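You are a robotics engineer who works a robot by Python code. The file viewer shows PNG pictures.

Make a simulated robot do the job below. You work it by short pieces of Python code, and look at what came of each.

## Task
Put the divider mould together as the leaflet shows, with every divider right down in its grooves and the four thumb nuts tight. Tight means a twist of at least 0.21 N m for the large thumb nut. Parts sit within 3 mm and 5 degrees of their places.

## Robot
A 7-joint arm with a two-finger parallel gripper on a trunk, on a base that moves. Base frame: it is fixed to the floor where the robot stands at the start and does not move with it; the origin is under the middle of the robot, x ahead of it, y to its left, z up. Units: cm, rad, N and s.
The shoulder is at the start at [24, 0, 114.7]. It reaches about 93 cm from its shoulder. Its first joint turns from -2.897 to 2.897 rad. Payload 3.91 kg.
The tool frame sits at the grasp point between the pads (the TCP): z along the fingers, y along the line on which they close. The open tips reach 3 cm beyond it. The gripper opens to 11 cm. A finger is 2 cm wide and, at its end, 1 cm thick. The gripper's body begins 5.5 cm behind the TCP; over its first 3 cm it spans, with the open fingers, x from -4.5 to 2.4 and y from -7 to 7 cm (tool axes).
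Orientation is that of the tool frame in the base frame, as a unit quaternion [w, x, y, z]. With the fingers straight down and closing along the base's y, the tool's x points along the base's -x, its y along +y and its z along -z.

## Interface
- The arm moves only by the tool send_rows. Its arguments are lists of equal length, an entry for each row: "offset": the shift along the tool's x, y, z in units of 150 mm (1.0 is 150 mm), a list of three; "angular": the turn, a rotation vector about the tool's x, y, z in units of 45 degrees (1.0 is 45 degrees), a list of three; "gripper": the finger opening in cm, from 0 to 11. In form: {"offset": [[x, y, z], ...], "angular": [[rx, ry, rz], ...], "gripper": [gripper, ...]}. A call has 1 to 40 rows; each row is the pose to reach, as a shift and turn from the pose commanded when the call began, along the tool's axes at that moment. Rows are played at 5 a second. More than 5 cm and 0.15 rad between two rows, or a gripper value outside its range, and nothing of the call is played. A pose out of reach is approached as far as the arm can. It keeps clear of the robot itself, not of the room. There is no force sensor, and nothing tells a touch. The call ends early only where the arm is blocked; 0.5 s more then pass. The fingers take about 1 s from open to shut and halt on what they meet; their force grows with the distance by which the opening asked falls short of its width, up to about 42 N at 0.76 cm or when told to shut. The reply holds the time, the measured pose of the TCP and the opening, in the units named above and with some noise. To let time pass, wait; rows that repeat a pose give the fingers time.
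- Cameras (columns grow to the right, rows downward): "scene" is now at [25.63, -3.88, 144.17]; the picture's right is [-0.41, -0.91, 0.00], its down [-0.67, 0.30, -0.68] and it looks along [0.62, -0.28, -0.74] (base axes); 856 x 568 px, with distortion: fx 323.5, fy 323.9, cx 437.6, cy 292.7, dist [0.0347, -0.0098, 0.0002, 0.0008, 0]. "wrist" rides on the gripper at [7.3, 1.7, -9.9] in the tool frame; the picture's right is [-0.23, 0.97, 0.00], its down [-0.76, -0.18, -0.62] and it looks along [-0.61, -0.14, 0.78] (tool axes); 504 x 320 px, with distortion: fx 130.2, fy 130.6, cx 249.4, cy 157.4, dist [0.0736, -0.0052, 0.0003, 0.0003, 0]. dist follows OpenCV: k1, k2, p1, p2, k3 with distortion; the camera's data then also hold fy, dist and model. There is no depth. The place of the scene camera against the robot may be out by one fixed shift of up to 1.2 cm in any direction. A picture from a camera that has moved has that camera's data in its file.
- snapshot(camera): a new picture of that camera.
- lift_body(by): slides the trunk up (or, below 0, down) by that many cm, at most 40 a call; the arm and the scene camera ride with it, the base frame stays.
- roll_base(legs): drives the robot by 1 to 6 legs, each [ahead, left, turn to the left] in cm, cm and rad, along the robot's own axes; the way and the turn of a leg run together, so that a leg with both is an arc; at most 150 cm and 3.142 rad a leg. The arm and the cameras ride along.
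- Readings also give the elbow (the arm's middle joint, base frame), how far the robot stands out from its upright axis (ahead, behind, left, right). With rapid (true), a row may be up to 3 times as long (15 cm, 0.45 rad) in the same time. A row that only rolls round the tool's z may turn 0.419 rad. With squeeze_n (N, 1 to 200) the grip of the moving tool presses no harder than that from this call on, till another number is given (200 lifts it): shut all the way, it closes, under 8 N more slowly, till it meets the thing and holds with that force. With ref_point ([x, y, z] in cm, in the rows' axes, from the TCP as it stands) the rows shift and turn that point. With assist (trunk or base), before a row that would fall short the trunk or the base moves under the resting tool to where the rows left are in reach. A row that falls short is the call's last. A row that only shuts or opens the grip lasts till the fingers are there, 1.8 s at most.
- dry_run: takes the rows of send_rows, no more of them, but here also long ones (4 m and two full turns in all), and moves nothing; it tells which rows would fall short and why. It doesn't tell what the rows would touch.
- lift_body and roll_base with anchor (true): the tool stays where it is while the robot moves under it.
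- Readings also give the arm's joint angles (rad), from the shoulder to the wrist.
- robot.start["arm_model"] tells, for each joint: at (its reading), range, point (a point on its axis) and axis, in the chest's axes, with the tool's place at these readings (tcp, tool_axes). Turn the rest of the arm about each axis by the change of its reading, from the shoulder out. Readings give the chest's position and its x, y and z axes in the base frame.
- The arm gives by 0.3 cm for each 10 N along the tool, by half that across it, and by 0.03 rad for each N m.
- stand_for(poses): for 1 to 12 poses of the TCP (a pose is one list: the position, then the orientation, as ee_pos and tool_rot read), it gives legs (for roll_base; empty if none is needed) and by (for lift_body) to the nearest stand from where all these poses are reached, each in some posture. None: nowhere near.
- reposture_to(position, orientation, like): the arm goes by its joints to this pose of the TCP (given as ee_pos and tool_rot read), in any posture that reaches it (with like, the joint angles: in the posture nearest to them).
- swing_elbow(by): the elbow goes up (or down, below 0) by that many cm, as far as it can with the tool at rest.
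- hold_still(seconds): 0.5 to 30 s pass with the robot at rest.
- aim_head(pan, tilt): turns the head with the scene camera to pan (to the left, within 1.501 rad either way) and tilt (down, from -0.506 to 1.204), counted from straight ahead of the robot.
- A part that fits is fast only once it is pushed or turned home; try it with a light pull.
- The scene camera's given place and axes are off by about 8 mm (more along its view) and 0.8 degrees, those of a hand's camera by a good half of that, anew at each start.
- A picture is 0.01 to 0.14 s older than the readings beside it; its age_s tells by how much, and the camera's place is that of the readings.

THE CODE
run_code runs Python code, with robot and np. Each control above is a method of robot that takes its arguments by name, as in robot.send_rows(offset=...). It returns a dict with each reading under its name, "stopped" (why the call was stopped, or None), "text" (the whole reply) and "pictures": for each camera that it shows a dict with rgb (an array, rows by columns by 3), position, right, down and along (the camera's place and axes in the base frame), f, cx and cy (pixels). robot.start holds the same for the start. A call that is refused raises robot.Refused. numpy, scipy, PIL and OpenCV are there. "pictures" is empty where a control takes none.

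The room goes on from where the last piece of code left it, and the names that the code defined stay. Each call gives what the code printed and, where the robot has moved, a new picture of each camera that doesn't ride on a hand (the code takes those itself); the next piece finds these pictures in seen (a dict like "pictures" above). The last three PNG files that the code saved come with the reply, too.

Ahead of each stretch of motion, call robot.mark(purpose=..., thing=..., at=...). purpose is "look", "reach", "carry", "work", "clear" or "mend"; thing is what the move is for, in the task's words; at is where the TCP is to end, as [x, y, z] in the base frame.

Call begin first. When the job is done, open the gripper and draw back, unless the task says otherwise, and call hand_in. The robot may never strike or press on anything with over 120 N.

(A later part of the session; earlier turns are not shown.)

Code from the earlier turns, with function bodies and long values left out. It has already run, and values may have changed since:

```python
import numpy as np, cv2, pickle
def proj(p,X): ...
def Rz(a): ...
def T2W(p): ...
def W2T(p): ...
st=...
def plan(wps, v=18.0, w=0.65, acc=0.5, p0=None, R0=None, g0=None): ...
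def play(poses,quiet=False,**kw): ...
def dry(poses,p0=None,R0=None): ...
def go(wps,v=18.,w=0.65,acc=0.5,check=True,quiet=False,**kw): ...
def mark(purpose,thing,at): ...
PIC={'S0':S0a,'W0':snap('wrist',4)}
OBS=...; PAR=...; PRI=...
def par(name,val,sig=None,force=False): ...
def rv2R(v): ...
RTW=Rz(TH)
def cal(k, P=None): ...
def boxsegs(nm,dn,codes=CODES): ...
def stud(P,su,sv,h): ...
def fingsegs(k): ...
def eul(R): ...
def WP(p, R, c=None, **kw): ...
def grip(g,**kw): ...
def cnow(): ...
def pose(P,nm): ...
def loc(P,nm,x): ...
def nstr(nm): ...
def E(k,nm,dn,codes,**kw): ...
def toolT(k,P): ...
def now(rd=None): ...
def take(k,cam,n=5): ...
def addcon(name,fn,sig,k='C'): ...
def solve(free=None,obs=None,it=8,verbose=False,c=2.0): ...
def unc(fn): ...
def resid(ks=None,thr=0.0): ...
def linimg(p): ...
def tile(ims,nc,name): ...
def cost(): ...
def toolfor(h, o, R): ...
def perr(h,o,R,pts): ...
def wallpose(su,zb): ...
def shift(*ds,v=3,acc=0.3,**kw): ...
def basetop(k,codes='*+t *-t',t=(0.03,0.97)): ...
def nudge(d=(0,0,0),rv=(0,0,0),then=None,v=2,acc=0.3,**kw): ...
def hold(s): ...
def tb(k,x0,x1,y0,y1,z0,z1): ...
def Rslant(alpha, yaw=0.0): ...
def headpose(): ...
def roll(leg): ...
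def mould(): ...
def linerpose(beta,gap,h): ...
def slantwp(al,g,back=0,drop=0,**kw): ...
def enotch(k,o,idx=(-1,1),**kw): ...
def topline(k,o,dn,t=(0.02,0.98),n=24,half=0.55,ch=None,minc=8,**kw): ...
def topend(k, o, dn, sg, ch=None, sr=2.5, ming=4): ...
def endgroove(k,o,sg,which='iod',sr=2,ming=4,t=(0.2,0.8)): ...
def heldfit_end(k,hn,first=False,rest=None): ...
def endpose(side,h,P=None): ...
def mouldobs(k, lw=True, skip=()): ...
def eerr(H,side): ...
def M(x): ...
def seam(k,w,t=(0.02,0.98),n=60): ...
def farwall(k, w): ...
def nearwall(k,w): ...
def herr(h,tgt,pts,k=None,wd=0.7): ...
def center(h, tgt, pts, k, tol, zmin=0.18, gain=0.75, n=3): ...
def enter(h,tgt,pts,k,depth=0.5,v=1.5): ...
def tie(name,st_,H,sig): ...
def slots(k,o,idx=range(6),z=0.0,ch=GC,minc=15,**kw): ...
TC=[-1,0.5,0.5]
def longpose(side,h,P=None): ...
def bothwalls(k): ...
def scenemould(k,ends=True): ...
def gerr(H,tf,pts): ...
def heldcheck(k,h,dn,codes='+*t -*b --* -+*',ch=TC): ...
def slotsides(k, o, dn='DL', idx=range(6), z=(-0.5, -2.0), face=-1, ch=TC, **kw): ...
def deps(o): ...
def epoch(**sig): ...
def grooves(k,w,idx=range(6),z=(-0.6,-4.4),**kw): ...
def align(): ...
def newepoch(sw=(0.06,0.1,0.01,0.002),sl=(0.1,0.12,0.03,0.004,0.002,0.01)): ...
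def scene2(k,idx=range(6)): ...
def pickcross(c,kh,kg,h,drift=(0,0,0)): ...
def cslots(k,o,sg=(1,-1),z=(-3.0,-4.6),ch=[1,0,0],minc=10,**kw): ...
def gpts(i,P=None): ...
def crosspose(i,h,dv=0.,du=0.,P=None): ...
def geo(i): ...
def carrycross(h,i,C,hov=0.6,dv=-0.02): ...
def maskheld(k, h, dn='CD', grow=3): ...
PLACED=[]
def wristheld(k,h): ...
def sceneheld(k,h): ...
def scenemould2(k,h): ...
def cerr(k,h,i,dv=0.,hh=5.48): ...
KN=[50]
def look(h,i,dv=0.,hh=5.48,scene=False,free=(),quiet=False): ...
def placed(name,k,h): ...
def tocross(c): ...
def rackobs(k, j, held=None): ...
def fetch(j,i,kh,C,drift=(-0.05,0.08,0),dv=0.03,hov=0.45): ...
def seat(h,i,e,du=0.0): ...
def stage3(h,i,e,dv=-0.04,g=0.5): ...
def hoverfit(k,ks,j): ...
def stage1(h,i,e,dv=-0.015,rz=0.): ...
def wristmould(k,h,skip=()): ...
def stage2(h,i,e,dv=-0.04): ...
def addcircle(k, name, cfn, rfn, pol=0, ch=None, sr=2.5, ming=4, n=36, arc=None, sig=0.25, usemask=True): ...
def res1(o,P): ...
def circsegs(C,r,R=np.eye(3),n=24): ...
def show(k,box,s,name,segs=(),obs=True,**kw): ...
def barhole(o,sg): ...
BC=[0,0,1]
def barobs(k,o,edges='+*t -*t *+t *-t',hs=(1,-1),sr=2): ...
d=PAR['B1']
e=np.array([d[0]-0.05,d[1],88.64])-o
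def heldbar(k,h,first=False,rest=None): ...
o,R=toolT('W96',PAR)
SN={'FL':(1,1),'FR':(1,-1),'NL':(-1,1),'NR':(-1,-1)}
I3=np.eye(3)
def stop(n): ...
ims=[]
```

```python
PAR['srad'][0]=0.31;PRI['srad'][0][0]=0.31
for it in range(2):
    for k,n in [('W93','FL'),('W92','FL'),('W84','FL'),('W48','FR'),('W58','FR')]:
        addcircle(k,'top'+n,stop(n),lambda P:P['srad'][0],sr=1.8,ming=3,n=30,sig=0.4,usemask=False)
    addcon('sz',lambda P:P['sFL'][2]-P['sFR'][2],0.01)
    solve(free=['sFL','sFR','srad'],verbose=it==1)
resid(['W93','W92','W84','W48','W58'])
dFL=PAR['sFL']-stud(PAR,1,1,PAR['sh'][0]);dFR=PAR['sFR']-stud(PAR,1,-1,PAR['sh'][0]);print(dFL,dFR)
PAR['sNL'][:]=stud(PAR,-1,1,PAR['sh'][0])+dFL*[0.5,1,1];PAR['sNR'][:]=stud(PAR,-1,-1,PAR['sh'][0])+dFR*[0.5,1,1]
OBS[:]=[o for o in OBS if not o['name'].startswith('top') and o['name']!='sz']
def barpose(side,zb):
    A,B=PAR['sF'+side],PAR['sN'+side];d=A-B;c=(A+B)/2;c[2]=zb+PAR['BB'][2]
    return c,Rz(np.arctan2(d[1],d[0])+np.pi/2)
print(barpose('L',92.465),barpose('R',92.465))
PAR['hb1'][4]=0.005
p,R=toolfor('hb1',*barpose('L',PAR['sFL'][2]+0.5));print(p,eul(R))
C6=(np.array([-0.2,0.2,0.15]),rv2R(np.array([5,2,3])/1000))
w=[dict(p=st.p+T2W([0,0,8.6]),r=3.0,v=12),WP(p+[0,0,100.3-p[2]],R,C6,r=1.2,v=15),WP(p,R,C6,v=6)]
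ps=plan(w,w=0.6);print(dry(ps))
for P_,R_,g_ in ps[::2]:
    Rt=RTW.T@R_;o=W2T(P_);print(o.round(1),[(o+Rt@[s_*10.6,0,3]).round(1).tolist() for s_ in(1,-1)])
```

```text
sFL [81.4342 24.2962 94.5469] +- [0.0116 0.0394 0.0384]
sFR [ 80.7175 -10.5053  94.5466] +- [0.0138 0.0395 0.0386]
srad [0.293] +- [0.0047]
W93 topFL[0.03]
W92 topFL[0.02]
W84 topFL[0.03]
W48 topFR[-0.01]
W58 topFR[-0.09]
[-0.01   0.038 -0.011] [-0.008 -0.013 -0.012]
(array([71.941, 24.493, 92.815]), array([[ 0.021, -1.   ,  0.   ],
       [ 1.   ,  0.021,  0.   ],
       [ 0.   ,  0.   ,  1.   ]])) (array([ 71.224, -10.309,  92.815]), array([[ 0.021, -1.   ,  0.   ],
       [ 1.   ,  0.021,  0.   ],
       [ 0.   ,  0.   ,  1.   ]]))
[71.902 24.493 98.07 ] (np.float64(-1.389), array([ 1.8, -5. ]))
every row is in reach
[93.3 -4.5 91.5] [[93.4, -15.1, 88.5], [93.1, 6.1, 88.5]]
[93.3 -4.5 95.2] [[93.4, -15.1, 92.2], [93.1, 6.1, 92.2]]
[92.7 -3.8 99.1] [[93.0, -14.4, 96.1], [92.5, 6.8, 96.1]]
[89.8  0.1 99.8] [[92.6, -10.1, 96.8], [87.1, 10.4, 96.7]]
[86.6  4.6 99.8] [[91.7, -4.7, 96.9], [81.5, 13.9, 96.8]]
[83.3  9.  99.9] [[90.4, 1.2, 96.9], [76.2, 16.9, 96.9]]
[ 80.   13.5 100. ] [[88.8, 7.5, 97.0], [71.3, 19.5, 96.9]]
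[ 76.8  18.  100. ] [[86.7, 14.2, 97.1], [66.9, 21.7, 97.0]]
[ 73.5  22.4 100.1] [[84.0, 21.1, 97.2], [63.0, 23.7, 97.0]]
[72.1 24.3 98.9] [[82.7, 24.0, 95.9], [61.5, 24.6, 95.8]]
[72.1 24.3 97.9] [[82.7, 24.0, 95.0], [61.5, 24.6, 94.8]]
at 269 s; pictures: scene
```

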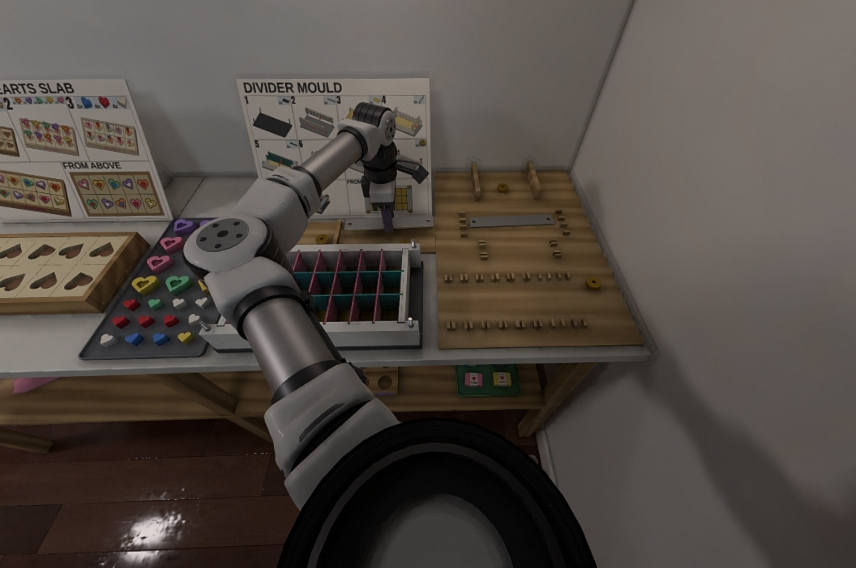

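```python
go(w,w=0.6)
take('W98','wrist');take('S98','scene',8)
def maskbar(k,h,grow=3):
    p=cal(k);m0=PIC[k]['mask'];m=m0.astype(np.uint8).copy();d=PAR['BB'];ys=np.linspace(-d[1]/2,d[1]/2,14)
    for o in ([(k,h)] if h else [])+BARS:
        for a,b in zip(ys[:-1],ys[1:]):
            X=loc(PAR,o,[[x,y,z] for x in(-1.8,1.8) for y in(a,b) for z in(0,-d[2])])
            if (((X-p['position'])@p['along'])/np.linalg.norm(X-p['position'],axis=1)).min()<0.3: continue
            hull=cv2.convexHull(np.round(proj(p,X)).astype(np.int32));cv2.fillConvexPoly(m,hull,1);cv2.polylines(m,[hull],True,1,2*grow)
    PIC[k]['mask']=m;return m0
BARS=[]
def wristtop(k,h=None,xs=None):
    m0=maskbar(k,h);m1=maskheld(k,None)
    E(k,'wf','LW','-*t +*t',sr=1.8,ming=4,t=(0.03,0.97));seam(k,'wf')
    for n in('lf','ln'): E(k,n,'DL','-*t',sr=2,ming=4,ch=TC,t=(0.03,0.97))
    PIC[k]['mask']=m1
    cv=cal(k)['position'][1]
    for x in (xs or PLACED):
        dvv=PAR[x][1]-cv
        if abs(dvv)<20: E(k,x,'CD','-*t' if dvv<0 else '+*t',sr=2,ming=4,t=(0.06,0.9))
    PIC[k]['mask']=m0
def barerr(k,h,side,zb=None):
    zb=PAR['sFL'][2] if zb is None else zb
    X=loc(PAR,(k,h),[[0,-9.495,-0.35],[0,9.495,-0.35]]);e=X-np.array([PAR['sF'+side],PAR['sN'+side]]);e[:,2]=X[:,2]-zb
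    print('  ',k,'far',e[0].round(3),'near',e[1].round(3),'dW',PAR['d'+k][:3].round(3),'give z %.2f'%cnow()[0][2]);return e
o,R=crosspose(5,0.45,-0.05,0.06);par('x5',np.r_[o,np.arctan2(R[1,0],R[0,0]),0,0],[0.06,0.04,0.03,0.004,0.0005,0.003],force=True)
epoch(lf=(0.08,0.06,0.02,0.003,0.002,0.006),ln=(0.08,0.06,0.02,0.003,0.002,0.006),wf=(0.02,0.02,0.01,0.001),wn=(0.02,0.02,0.01,0.001),**{x:[0.06,0.03,0.02,0.003,0.0005,0.002] for x in PLACED})
def scenebar(k,h):
    H=(k,h);m0=PIC[k]['mask'];PIC[k]['mask']=np.zeros_like(m0)
    E(k,H,'BB','+*t -*t',sr=2,ming=4,t=(0.75,0.98));E(k,H,'BB','*+t',sr=2,ming=4);PIC[k]['mask']=m0
for it in range(2):
    wristtop('W98','hb1');heldbar('W98','hb1');m0=maskbar('S98','hb1');scenemould2('S98',None);PIC['S98']['mask']=m0
    solve(free=['hb1','dW98','dS98','lf','ln','wf','wn']+PLACED)
resid(['W98','S98']);print(PAR['hb1']);e=barerr('W98','hb1','L')
show('W98',(0,0,504,220),3,'a.png',segs=circsegs(PAR['sFL'],0.29))
H=('S98','hb1')
tile([show('S98',(165,235,275,345),7,None,obs=False),show('S98',(165,235,275,345),7,None,obs=False,segs=boxsegs(H,'BB',['+*t','-*t','*+t','*-t'])+circsegs(barhole(H,1)(PAR)[0],0.5)+circsegs(PAR['sNL'],0.3))],2,'b.png')
```

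```text
t 274.1 tool [71.893 24.47  98.105] yaw -1.53 [ 1.5 -3.3] | act-cmd [-0.209  0.177  0.185] [4.8 3.8 0.5] dq [-3.5  4.4 -0.3  1.2  0.2  4.2  1.9] | gap 3.51 q [-1.525, 1.613, 1.484, 1.557, 1.531, 1.655, -0.009] cz 113.44 
W98 wf-*t[0.07] wfseam[0.02] lf-*t[0.02] ln-*t[-0.09] x2-*t[-0.01] x3-*t[0.01] x4-*t[0.03] x5-*t[-0.02] hb1+*t[0.4] hb1-*t[-0.19] hb1h[-0.14]
S98 wn-*t[0.13] wf-*t[-0.02] wn+*t[0.1] wn+*b[-0.17] base-*b[-0.03] wf+*t[-0.03] el-*t[-0.] el+*t[-0.03] er-*t[0.04] er+*t[-0.07] lf+*t[0.19] lf-*b[-0.19] ln+*t[0.26] ln-*b[-0.15]
[-0.007 -0.018 -2.663  0.004  0.004  0.   ]
   W98 far [-0.087 -0.074  0.542] near [-0.086 -0.026  0.551] dW [-0.065 -0.023  0.001] give z 0.19
at 274 s; pictures: scene, a.png, b.png
```

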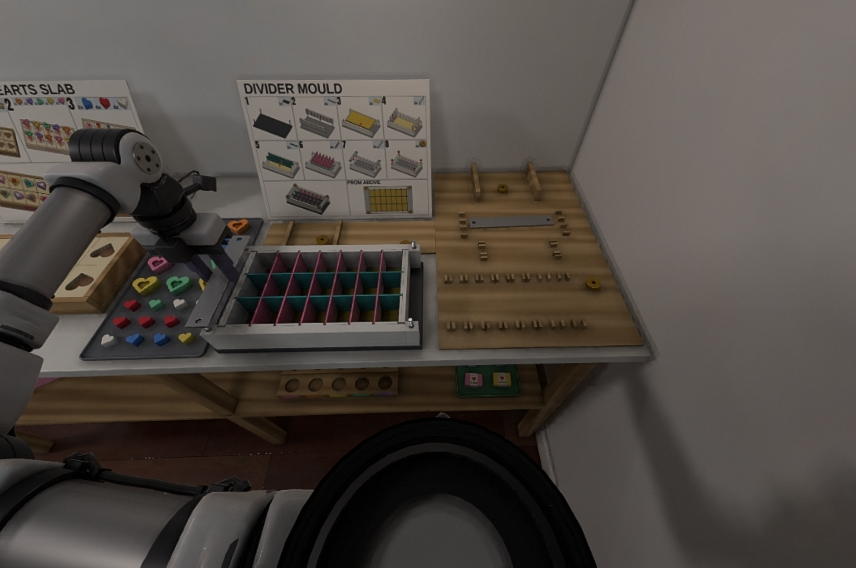

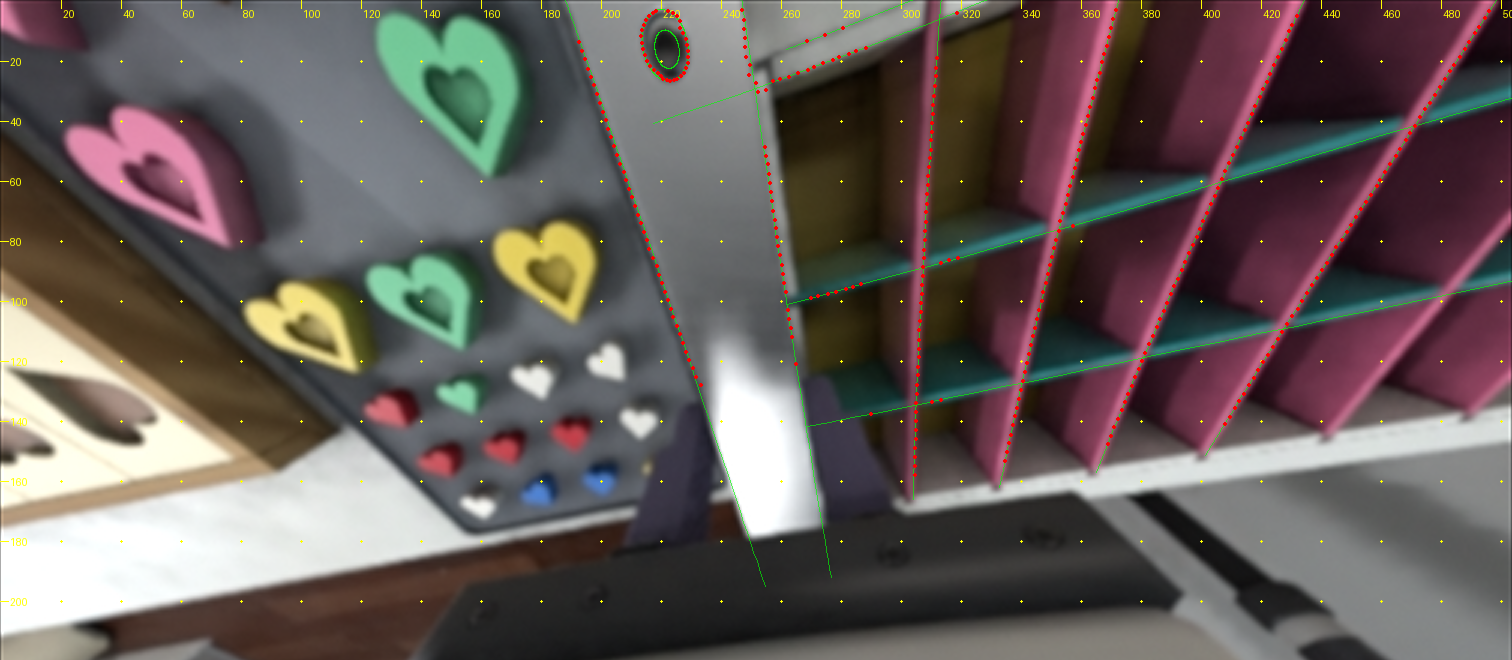

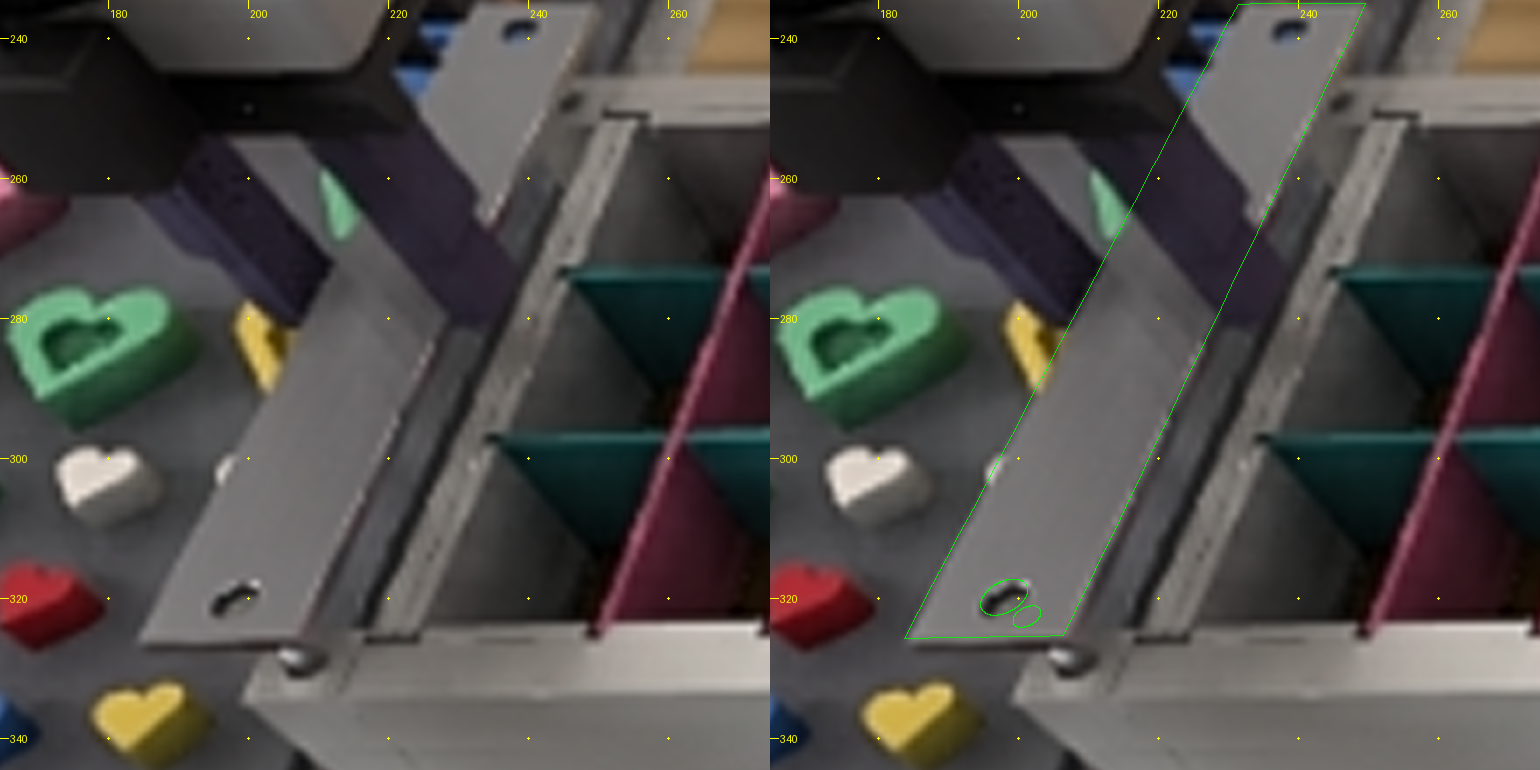

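```python
def barlook(h,side,zb=None,free=()):
    KN[0]=max(KN[0],98)+1;k='W%d'%KN[0];take(k,'wrist',4)
    for it in range(2): wristtop(k,h);solve(free=['d'+k]+list(free))
    return k,barerr(k,h,side,zb)
shift([0.1,0.06,-0.4],[0.01,0,-0.6],v=1.5)
k,e=barlook('hb1','L')
ks='S%d'%KN[0];take(ks,'scene',6);H=(ks,'hb1')
tile([show(ks,(165,235,275,345),7,None,obs=False,segs=boxsegs(H,'BB',['+*t','-*t','*+t','*-t'])),show(k,(170,0,280,110),7,None,obs=False,segs=circsegs(barhole((k,'hb1'),-1)(PAR)[0],0.5))],2,'b.png')
```

```text
t 275.4 tool [71.929 24.456 97.074] yaw -1.57 [ 0.8 -3.1] | act-cmd [-0.283  0.103  0.154] [ 4.   4.  -0.1] dq [-5.6  3.8 -0.2  5.4 -0.3  4.2  0.3] | gap 3.51 q [-1.525, 1.6, 1.497, 1.559, 1.543, 1.642, -0.009] cz 113.44 
   W99 far [-0.065 -0.055 -0.478] near [-0.064  0.001 -0.463] dW [-0.078  0.015  0.015] give z 0.15
at 275 s; pictures: scene, b.png
```

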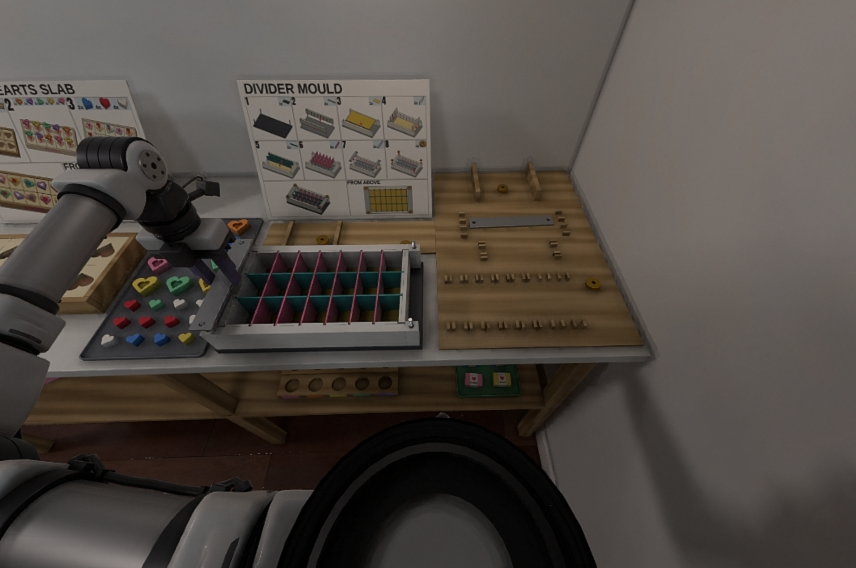

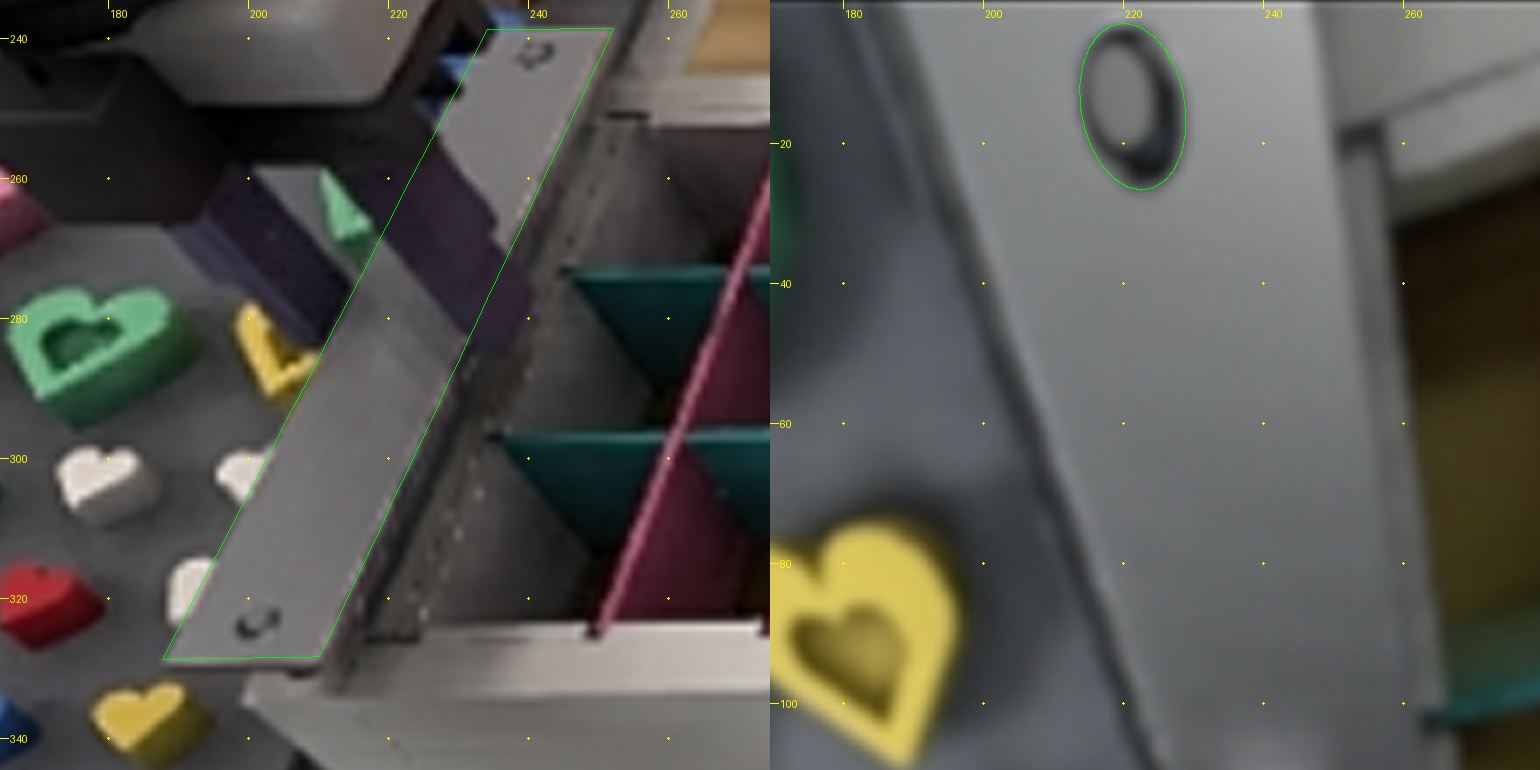

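```python
z=e[:,2].mean()+PAR['sFL'][2]-92.465
shift([0.04,0.02,-(z-0.25)],[0,0,-0.4],v=3)
k,e=barlook('hb1','L',zb=92.465)
if np.abs(e[:,2]).max()<0.13:
    o,R=pose(PAR,(k,'hb1'));par('bL',np.r_[o[:2],92.815,np.arctan2(R[1,0],R[0,0])],[0.08,0.08,0.03,0.01],force=True);BARS.append('bL')
    d=PAR['B2'];yaw=-90+np.degrees(d[3])
    C5=(np.array([-0.05,0.15,0.05]),rv2R(np.array([0,3,4])/1000))
    mark('clear','clamp bar',st.p+T2W([0,0,4]))
    play([(st.p+T2W([0,0,0.15]),st.R,5.0)],quiet=True)
    mark('reach','clamp bar',T2W([d[0],d[1],88.65]))
    go([dict(p=st.p+T2W([0,0,4.2]),r=2.0,v=12),WP([d[0]-1.5,d[1]+3,99.5],yaw,C5,r=4,v=20),WP([d[0],d[1],94],yaw,C5,r=1,v=12),WP([d[0],d[1],90.4],yaw,C5,v=9)],w=0.7)
    take('W101','wrist');take('S101','scene',8);KN[0]=101
    par('B2',PAR['B2'].copy(),[0.1,0.1,0.02,0.01],force=True)
    for it in range(2):
        barobs('W101','B2',hs=(-1,),sr=3,edges='+*t -*t *-t')
        solve(free=['B2','dW101'],verbose=it==1)
    resid(['W101']);print(toolT('W101',PAR)[0])
    show('W101',(0,0,504,220),3,'a.png',segs=fingsegs('W101'))
    show('S101',(190,170,600,370),3.7,'b.png',obs=False)
```

```text
t 276.6 tool [71.891 24.51  95.806] yaw -1.25 [ 3.  -8.9] | act-cmd [-0.361  0.138  0.647] [ 6.2 -1.9  5.5] dq [-10.7   9.1  -7.3  11.1  -3.3   5.6  -6.1] | gap 3.51 q [-1.529, 1.583, 1.513, 1.564, 1.562, 1.62, -0.014] cz 113.52 
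   W100 far [ 0.042 -0.03   0.414] near [ 0.041 -0.066  0.303] dW [ 0.046 -0.068  0.03 ] give z 0.65
at 277 s; pictures: scene
```

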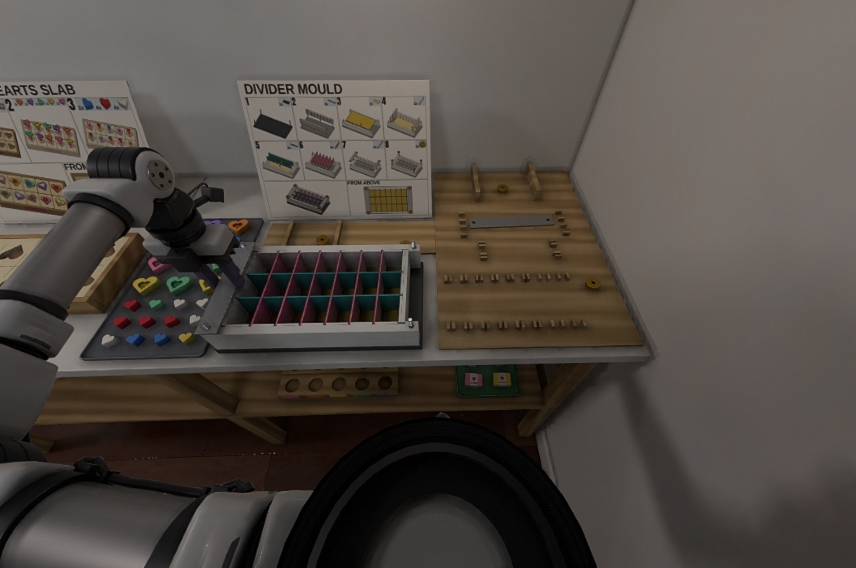

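```python
take('S100','scene',12);k='W100';H=('S100','hb1')
tile([show('S100',(175,235,275,345),7,None,obs=False),show('S100',(175,235,275,345),7,None,obs=False,segs=boxsegs(H,'BB'))],2,'b.png')
show(k,(150,0,350,190),6,'a.png',obs=False,segs=circsegs(barhole((k,'hb1'),-1)(PAR)[0],0.5)+circsegs(PAR['sFL'],0.29)+boxsegs((k,'hb1'),'BB',['+*t','-*t']))
show('S100',(185,310,235,350),25,'c.png',obs=False,grid=10)
```

```text
at 277 s; pictures: b.png, a.png, c.png
```

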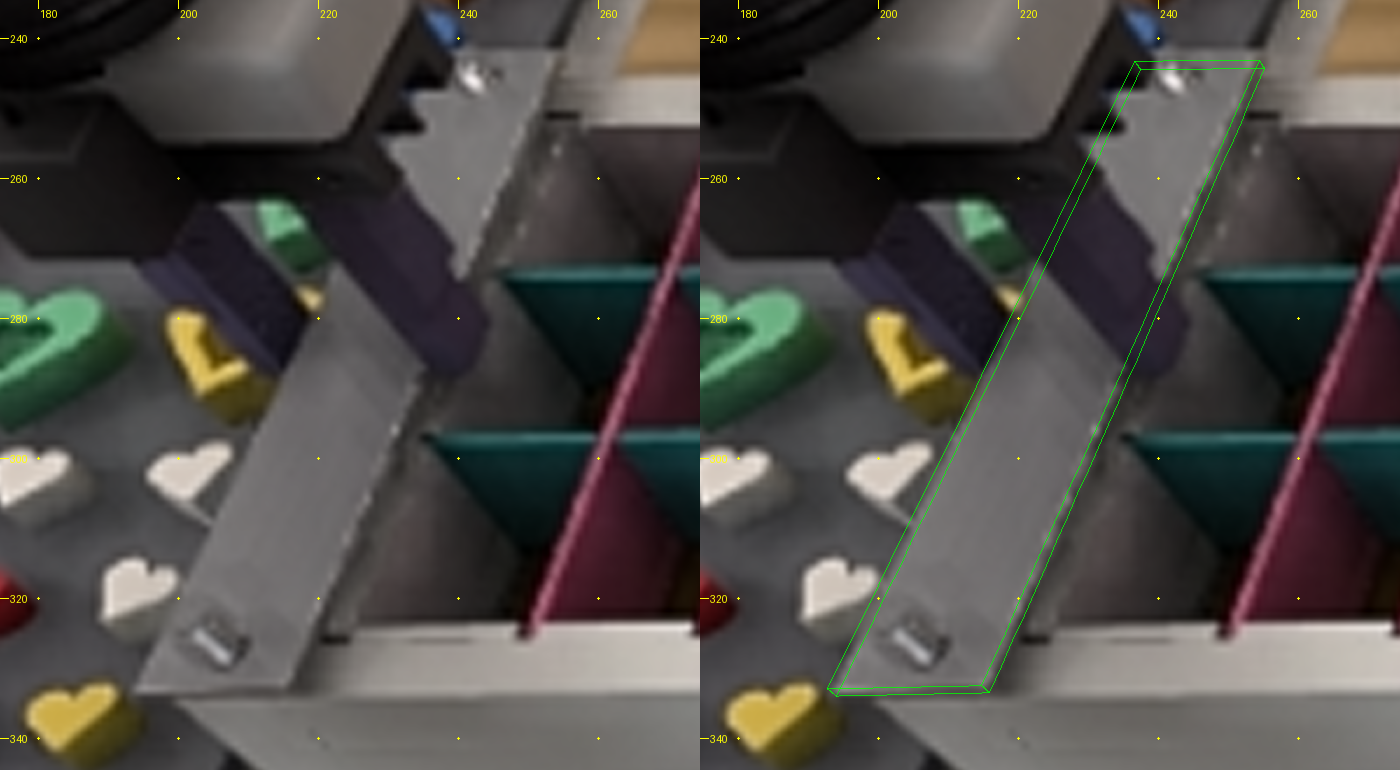

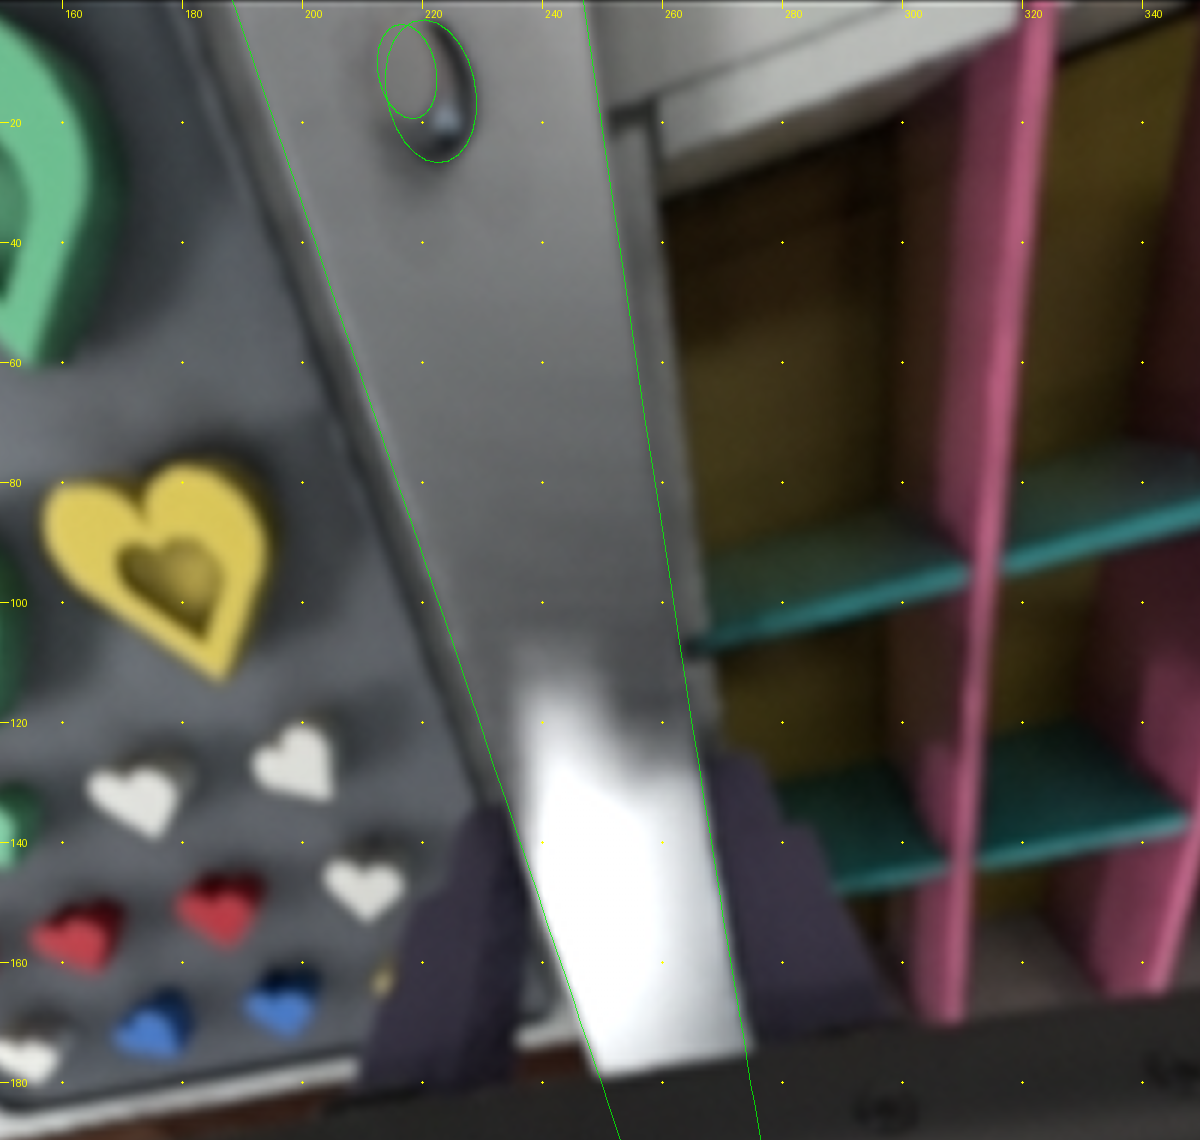

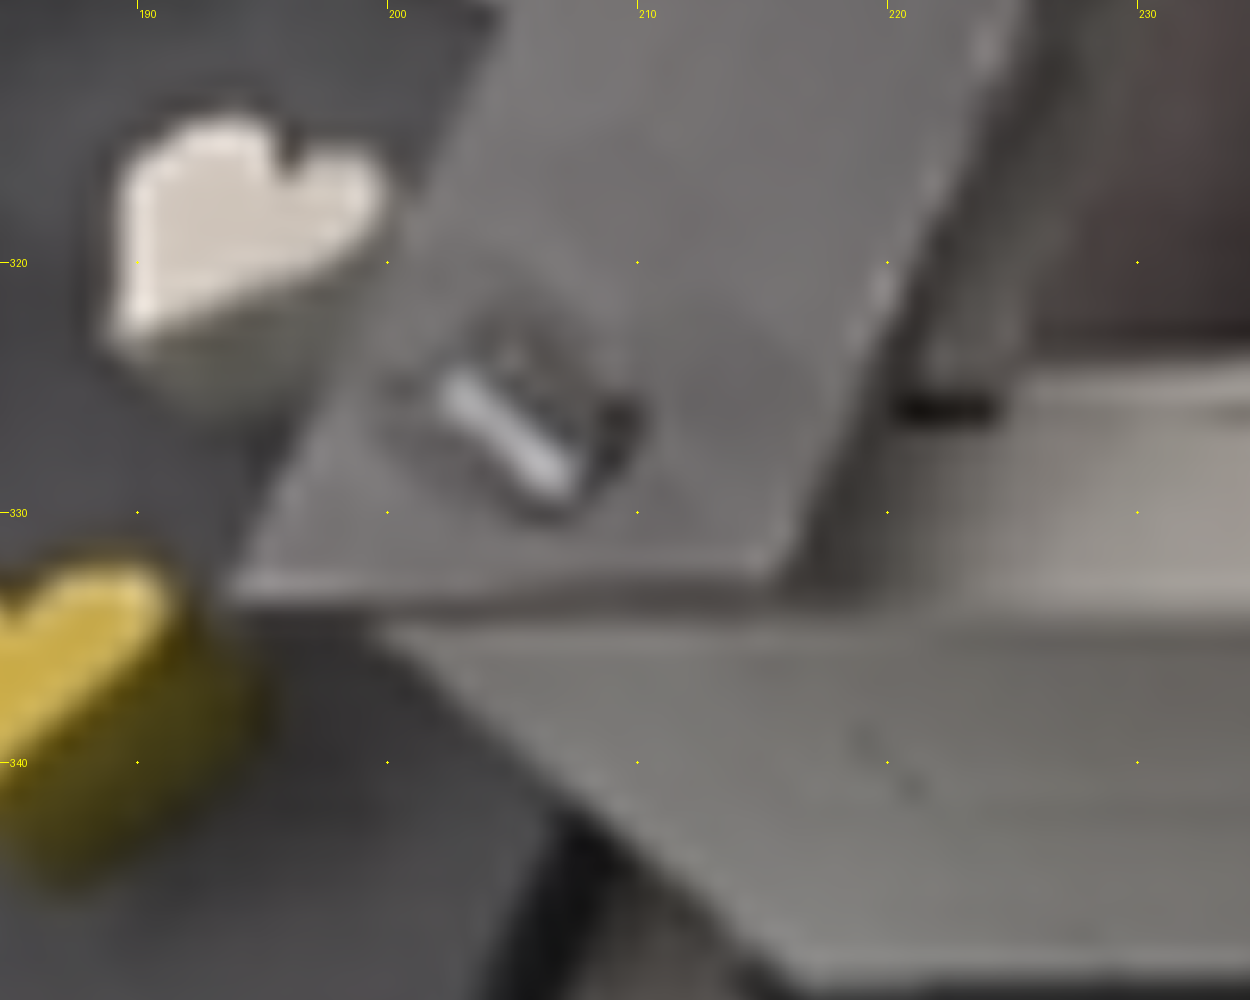

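```python
par('hb1b',PAR['hb1'].copy()+[0,0,0.1,0,-0.03,0],[0.03,0.2,0.3,0.01,0.06,0.02],force=True)
for it in range(3):
    H=('W100','hb1b');E('W100',H,'BB','+*t -*t',sr=3,ming=2,t=(0.03,0.42))
    addcircle('W100','hb1bh',barhole(H,-1),lambda P:P['hr'][0],pol=1,sr=2.5,arc=(-170,-10),n=16)
    H=('S100','hb1b');m0=PIC['S100']['mask'];PIC['S100']['mask']=np.zeros_like(m0)
    E('S100',H,'BB','+*t',sr=2,ming=3,t=(0.65,0.98));E('S100',H,'BB','*+t *-t',sr=2,ming=3,t=(0.1,0.7));PIC['S100']['mask']=m0
    solve(free=['hb1b'],verbose=it==2)
resid(['W100','S100']);barerr('W100','hb1b','L',92.465)
tile([show('S100',(175,235,275,345),7,None),show('W100',(170,0,280,121),6.36,None,gain=2.2)],2,'b.png')
ims=[]
for kk in('W93','W49'):
    u=proj(cal(kk),PAR['sFL' if kk=='W93' else 'sFR']-[0,0,1.5]);ims.append(show(kk,(max(0,u[0]-50),0,max(0,u[0]-50)+100,80),7.5,None,obs=False,segs=sum([circsegs(PAR['sFL' if kk=='W93' else 'sFR']-[0,0,dz],0.4) for dz in(0.1,1.2,2.08)],[])))
tile(ims,2,'a.png')
```

```text
hb1b [ 0.0335  0.0322 -2.6387 -0.0036 -0.0416 -0.009 ] +- [0.0202 0.015  0.0353 0.0024 0.0032 0.0159]
W100 wf-*t[-0.04] wfseam[-0.04] lf-*t[0.17] ln-*t[-0.02] x2-*t[-0.16] x3-*t[0.03] x4-*t[0.07] x5-*t[0.03] hb1b+*t[-0.2] hb1b-*t[0.5] hb1bh[0.02]
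S100 hb1b+*t[0.2] hb1b*+t[-0.23] hb1b*-t[0.09]
   W100 far [-0.006 -0.057  0.868] near [ 0.021  0.051 -0.103] dW [ 0.046 -0.068  0.03 ] give z 0.65
at 277 s; pictures: b.png, a.png
```

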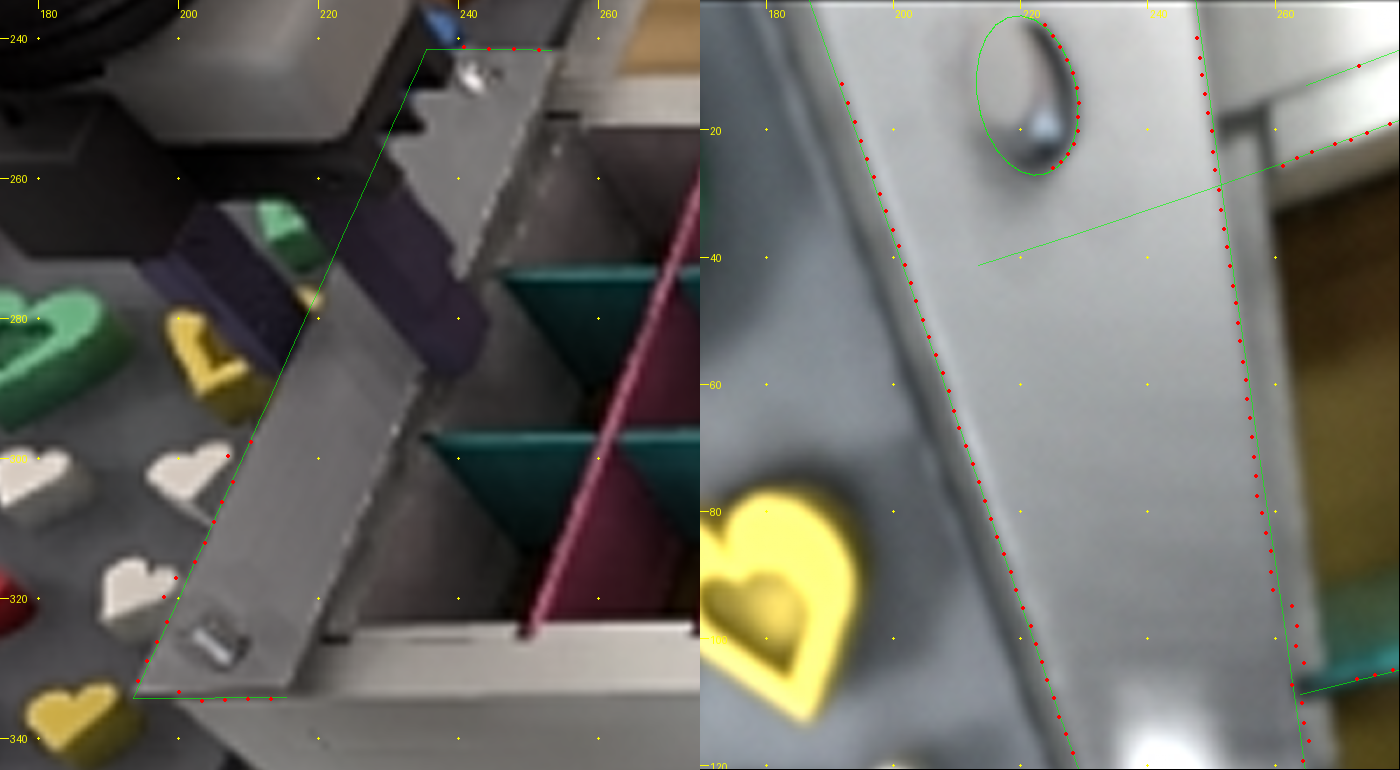

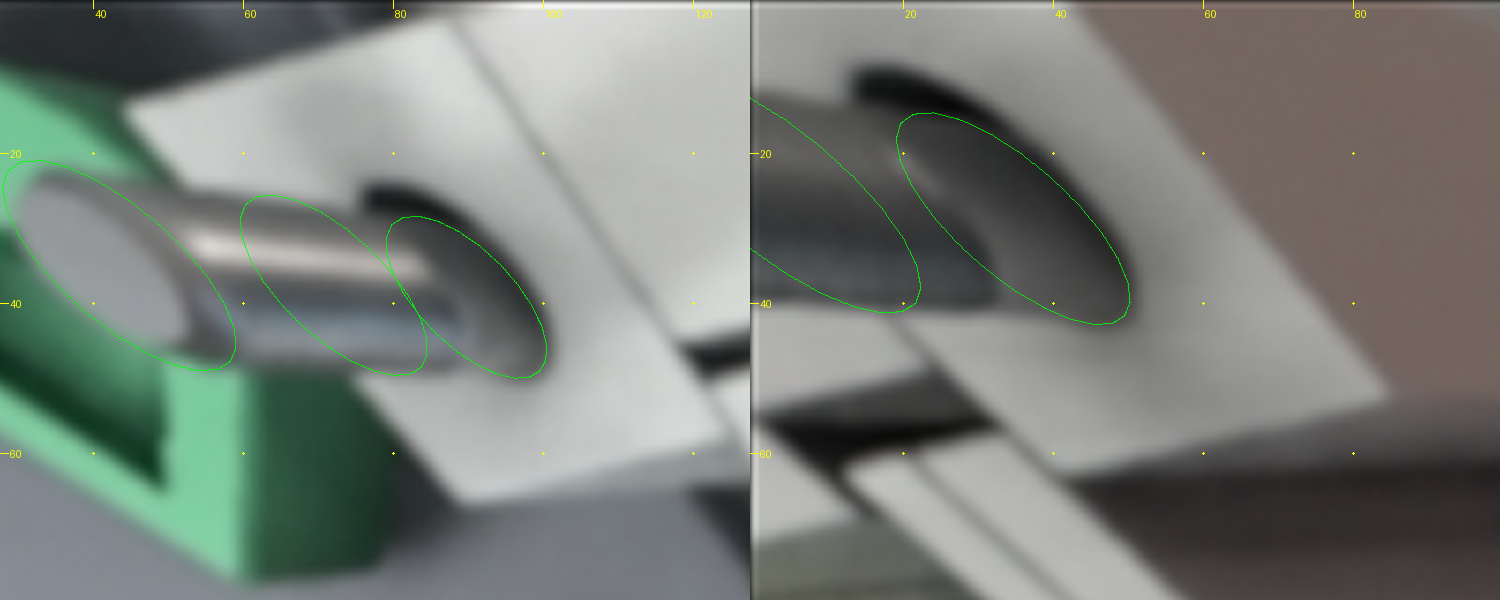

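```python
mark('mend','clamp bar',T2W([71.95,24.5,95.5]))
p0=st.p.copy();Rn=Rz(0.007)@st.R
go([dict(p=p0+T2W([0,0.0,0.33])),dict(p=p0+T2W([0.0,0.11,0.36]),R=Rn,v=0.6),dict(p=p0+T2W([0.0,0.11,0.0]),v=1.0)],v=1.5,acc=0.25,check=False)
k,e=barlook('hb1b','L',zb=92.465)
take('S101','scene',10)
tile([show('S101',(175,235,275,345),7,None,obs=False,segs=boxsegs('bL','BB',['+*t','*+t','*-t']) if 'bL' in PAR else []),show(k,(170,0,280,121),6.36,None,gain=2.2,obs=False)],2,'b.png')
```

```text
t 278.0 tool [71.877 24.643 95.54 ] yaw -0.97 [0.7 1.3] | act-cmd [-0.375  0.161  0.381] [3.9 8.4 3.3] dq [-5.4  7.7 -1.8  3.4 -4.3 10.5 -1.5] | gap 3.51 q [-1.524, 1.567, 1.504, 1.555, 1.576, 1.639, -0.014] cz 113.55 
   W101 far [-0.101  0.163  0.506] near [-0.085  0.175 -0.266] dW [-0.009 -0.022  0.034] give z 0.38
at 278 s; pictures: scene, b.png
```

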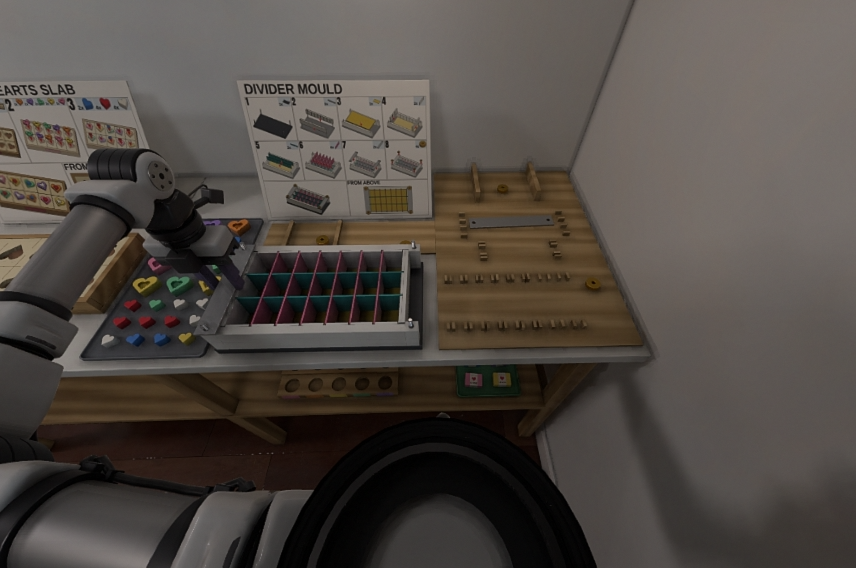

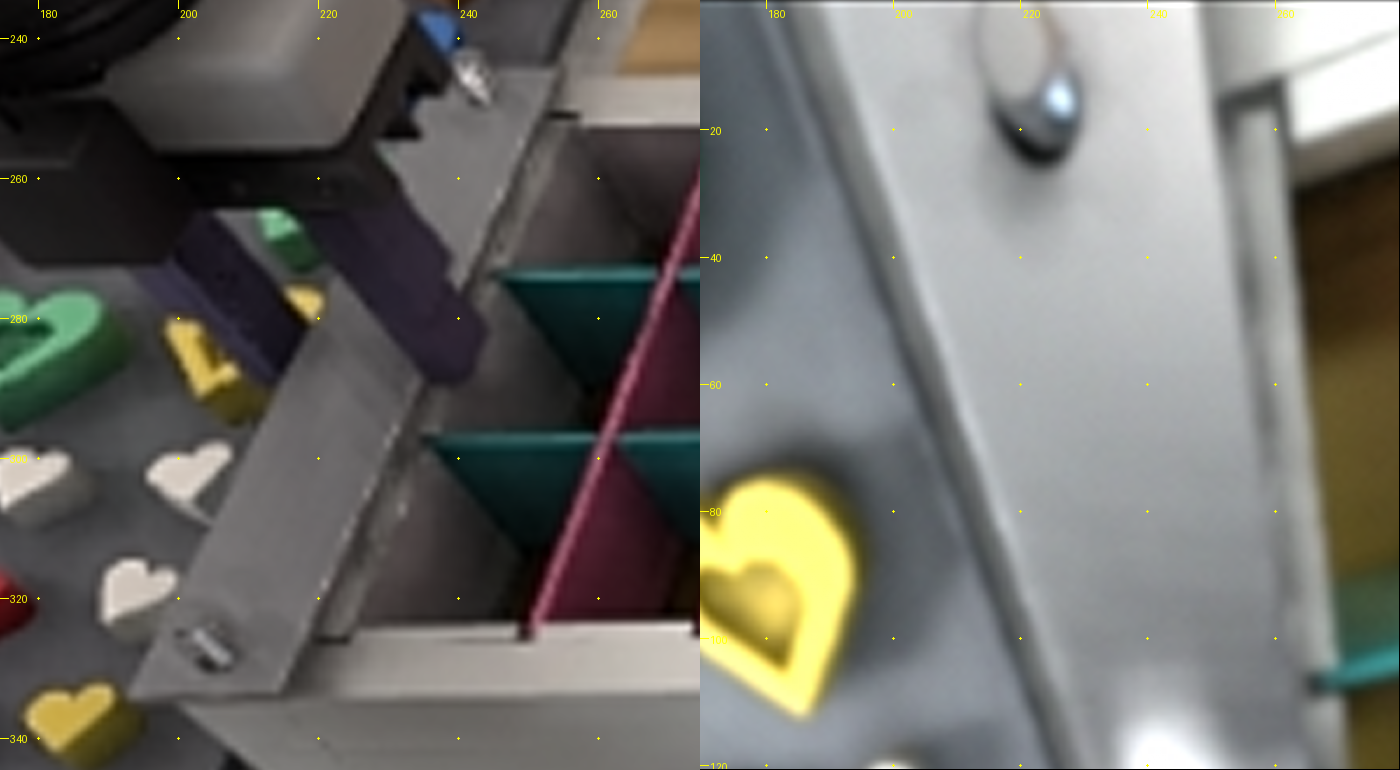

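```python
def fitbar(name,side,ks,kw=None,tS=(0.65,0.98)):
    o,R=barpose(side,92.465);par(name,np.r_[o,np.arctan2(R[1,0],R[0,0]),0,0],[0.15,0.15,0.3,0.01,0.01,0.05],force=True)
    m0=PIC[ks]['mask'];mm=maskbar(ks,None);scenemould2(ks,None);PIC[ks]['mask']=m0
    for it in range(3):
        if kw: E(kw,name,'BB','+*t -*t',sr=2.5,ming=2,t=(0.03,0.35))
        PIC[ks]['mask']=np.zeros_like(m0)
        E(ks,name,'BB','+*t',sr=2,ming=3,t=tS);E(ks,name,'BB','*+t',sr=2,ming=3,t=(0.55,0.95));E(ks,name,'BB','*-t',sr=2,ming=3,t=(0.05,0.5));PIC[ks]['mask']=m0
        solve(free=[name,'d'+ks],verbose=it==2)
    print('bottom above walls at the holes',(loc(PAR,name,[[0,-9.5,-0.35],[0,9.5,-0.35]])[:,2]-92.465).round(3),'off',(PAR[name][:3]-o).round(3))
OBS[:]=[o for o in OBS if not o['name'].startswith('hb1b')]
fitbar('bL','L','S101','W101');resid(['S101','W101'])
tile([show('S101',(175,235,275,345),7,None),show('W101',(170,0,280,121),6.36,None,gain=2.2)],2,'b.png')
```

```text
bL [71.878  24.6694 92.9323  1.5494 -0.0016 -0.0032] +- [0.0507 0.0327 0.0587 0.0039 0.0097 0.0039]
dS101 [-0.0107  0.0034  0.0162  0.0002  0.      0.0002] +- [0.0233 0.0234 0.0254 0.0004 0.0004 0.0004]
bottom above walls at the holes [0.148 0.086] off [-0.063  0.177  0.117]
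W101 wf-*t[-0.08] lf-*t[0.13] ln-*t[0.05] x2-*t[-0.12] x3-*t[0.02] x4-*t[0.06] x5-*t[-0.02] bL+*t[0.01] bL-*t[-0.01]
S101 wn-*t[0.21] wf-*t[0.01] wn+*t[0.11] wn+*b[-0.15] base-*b[-0.05] wf+*t[-0.03] el-*t[-0.02] el+*t[-0.68] er-*t[-0.07] er+*t[-0.16] lf+*t[0.17] lf-*b[-0.08] ln+*t[0.31] ln-*b[-0.18] bL+*t[0.] bL*+t[-0.04] bL*-t[0.]
at 278 s; pictures: b.png
```

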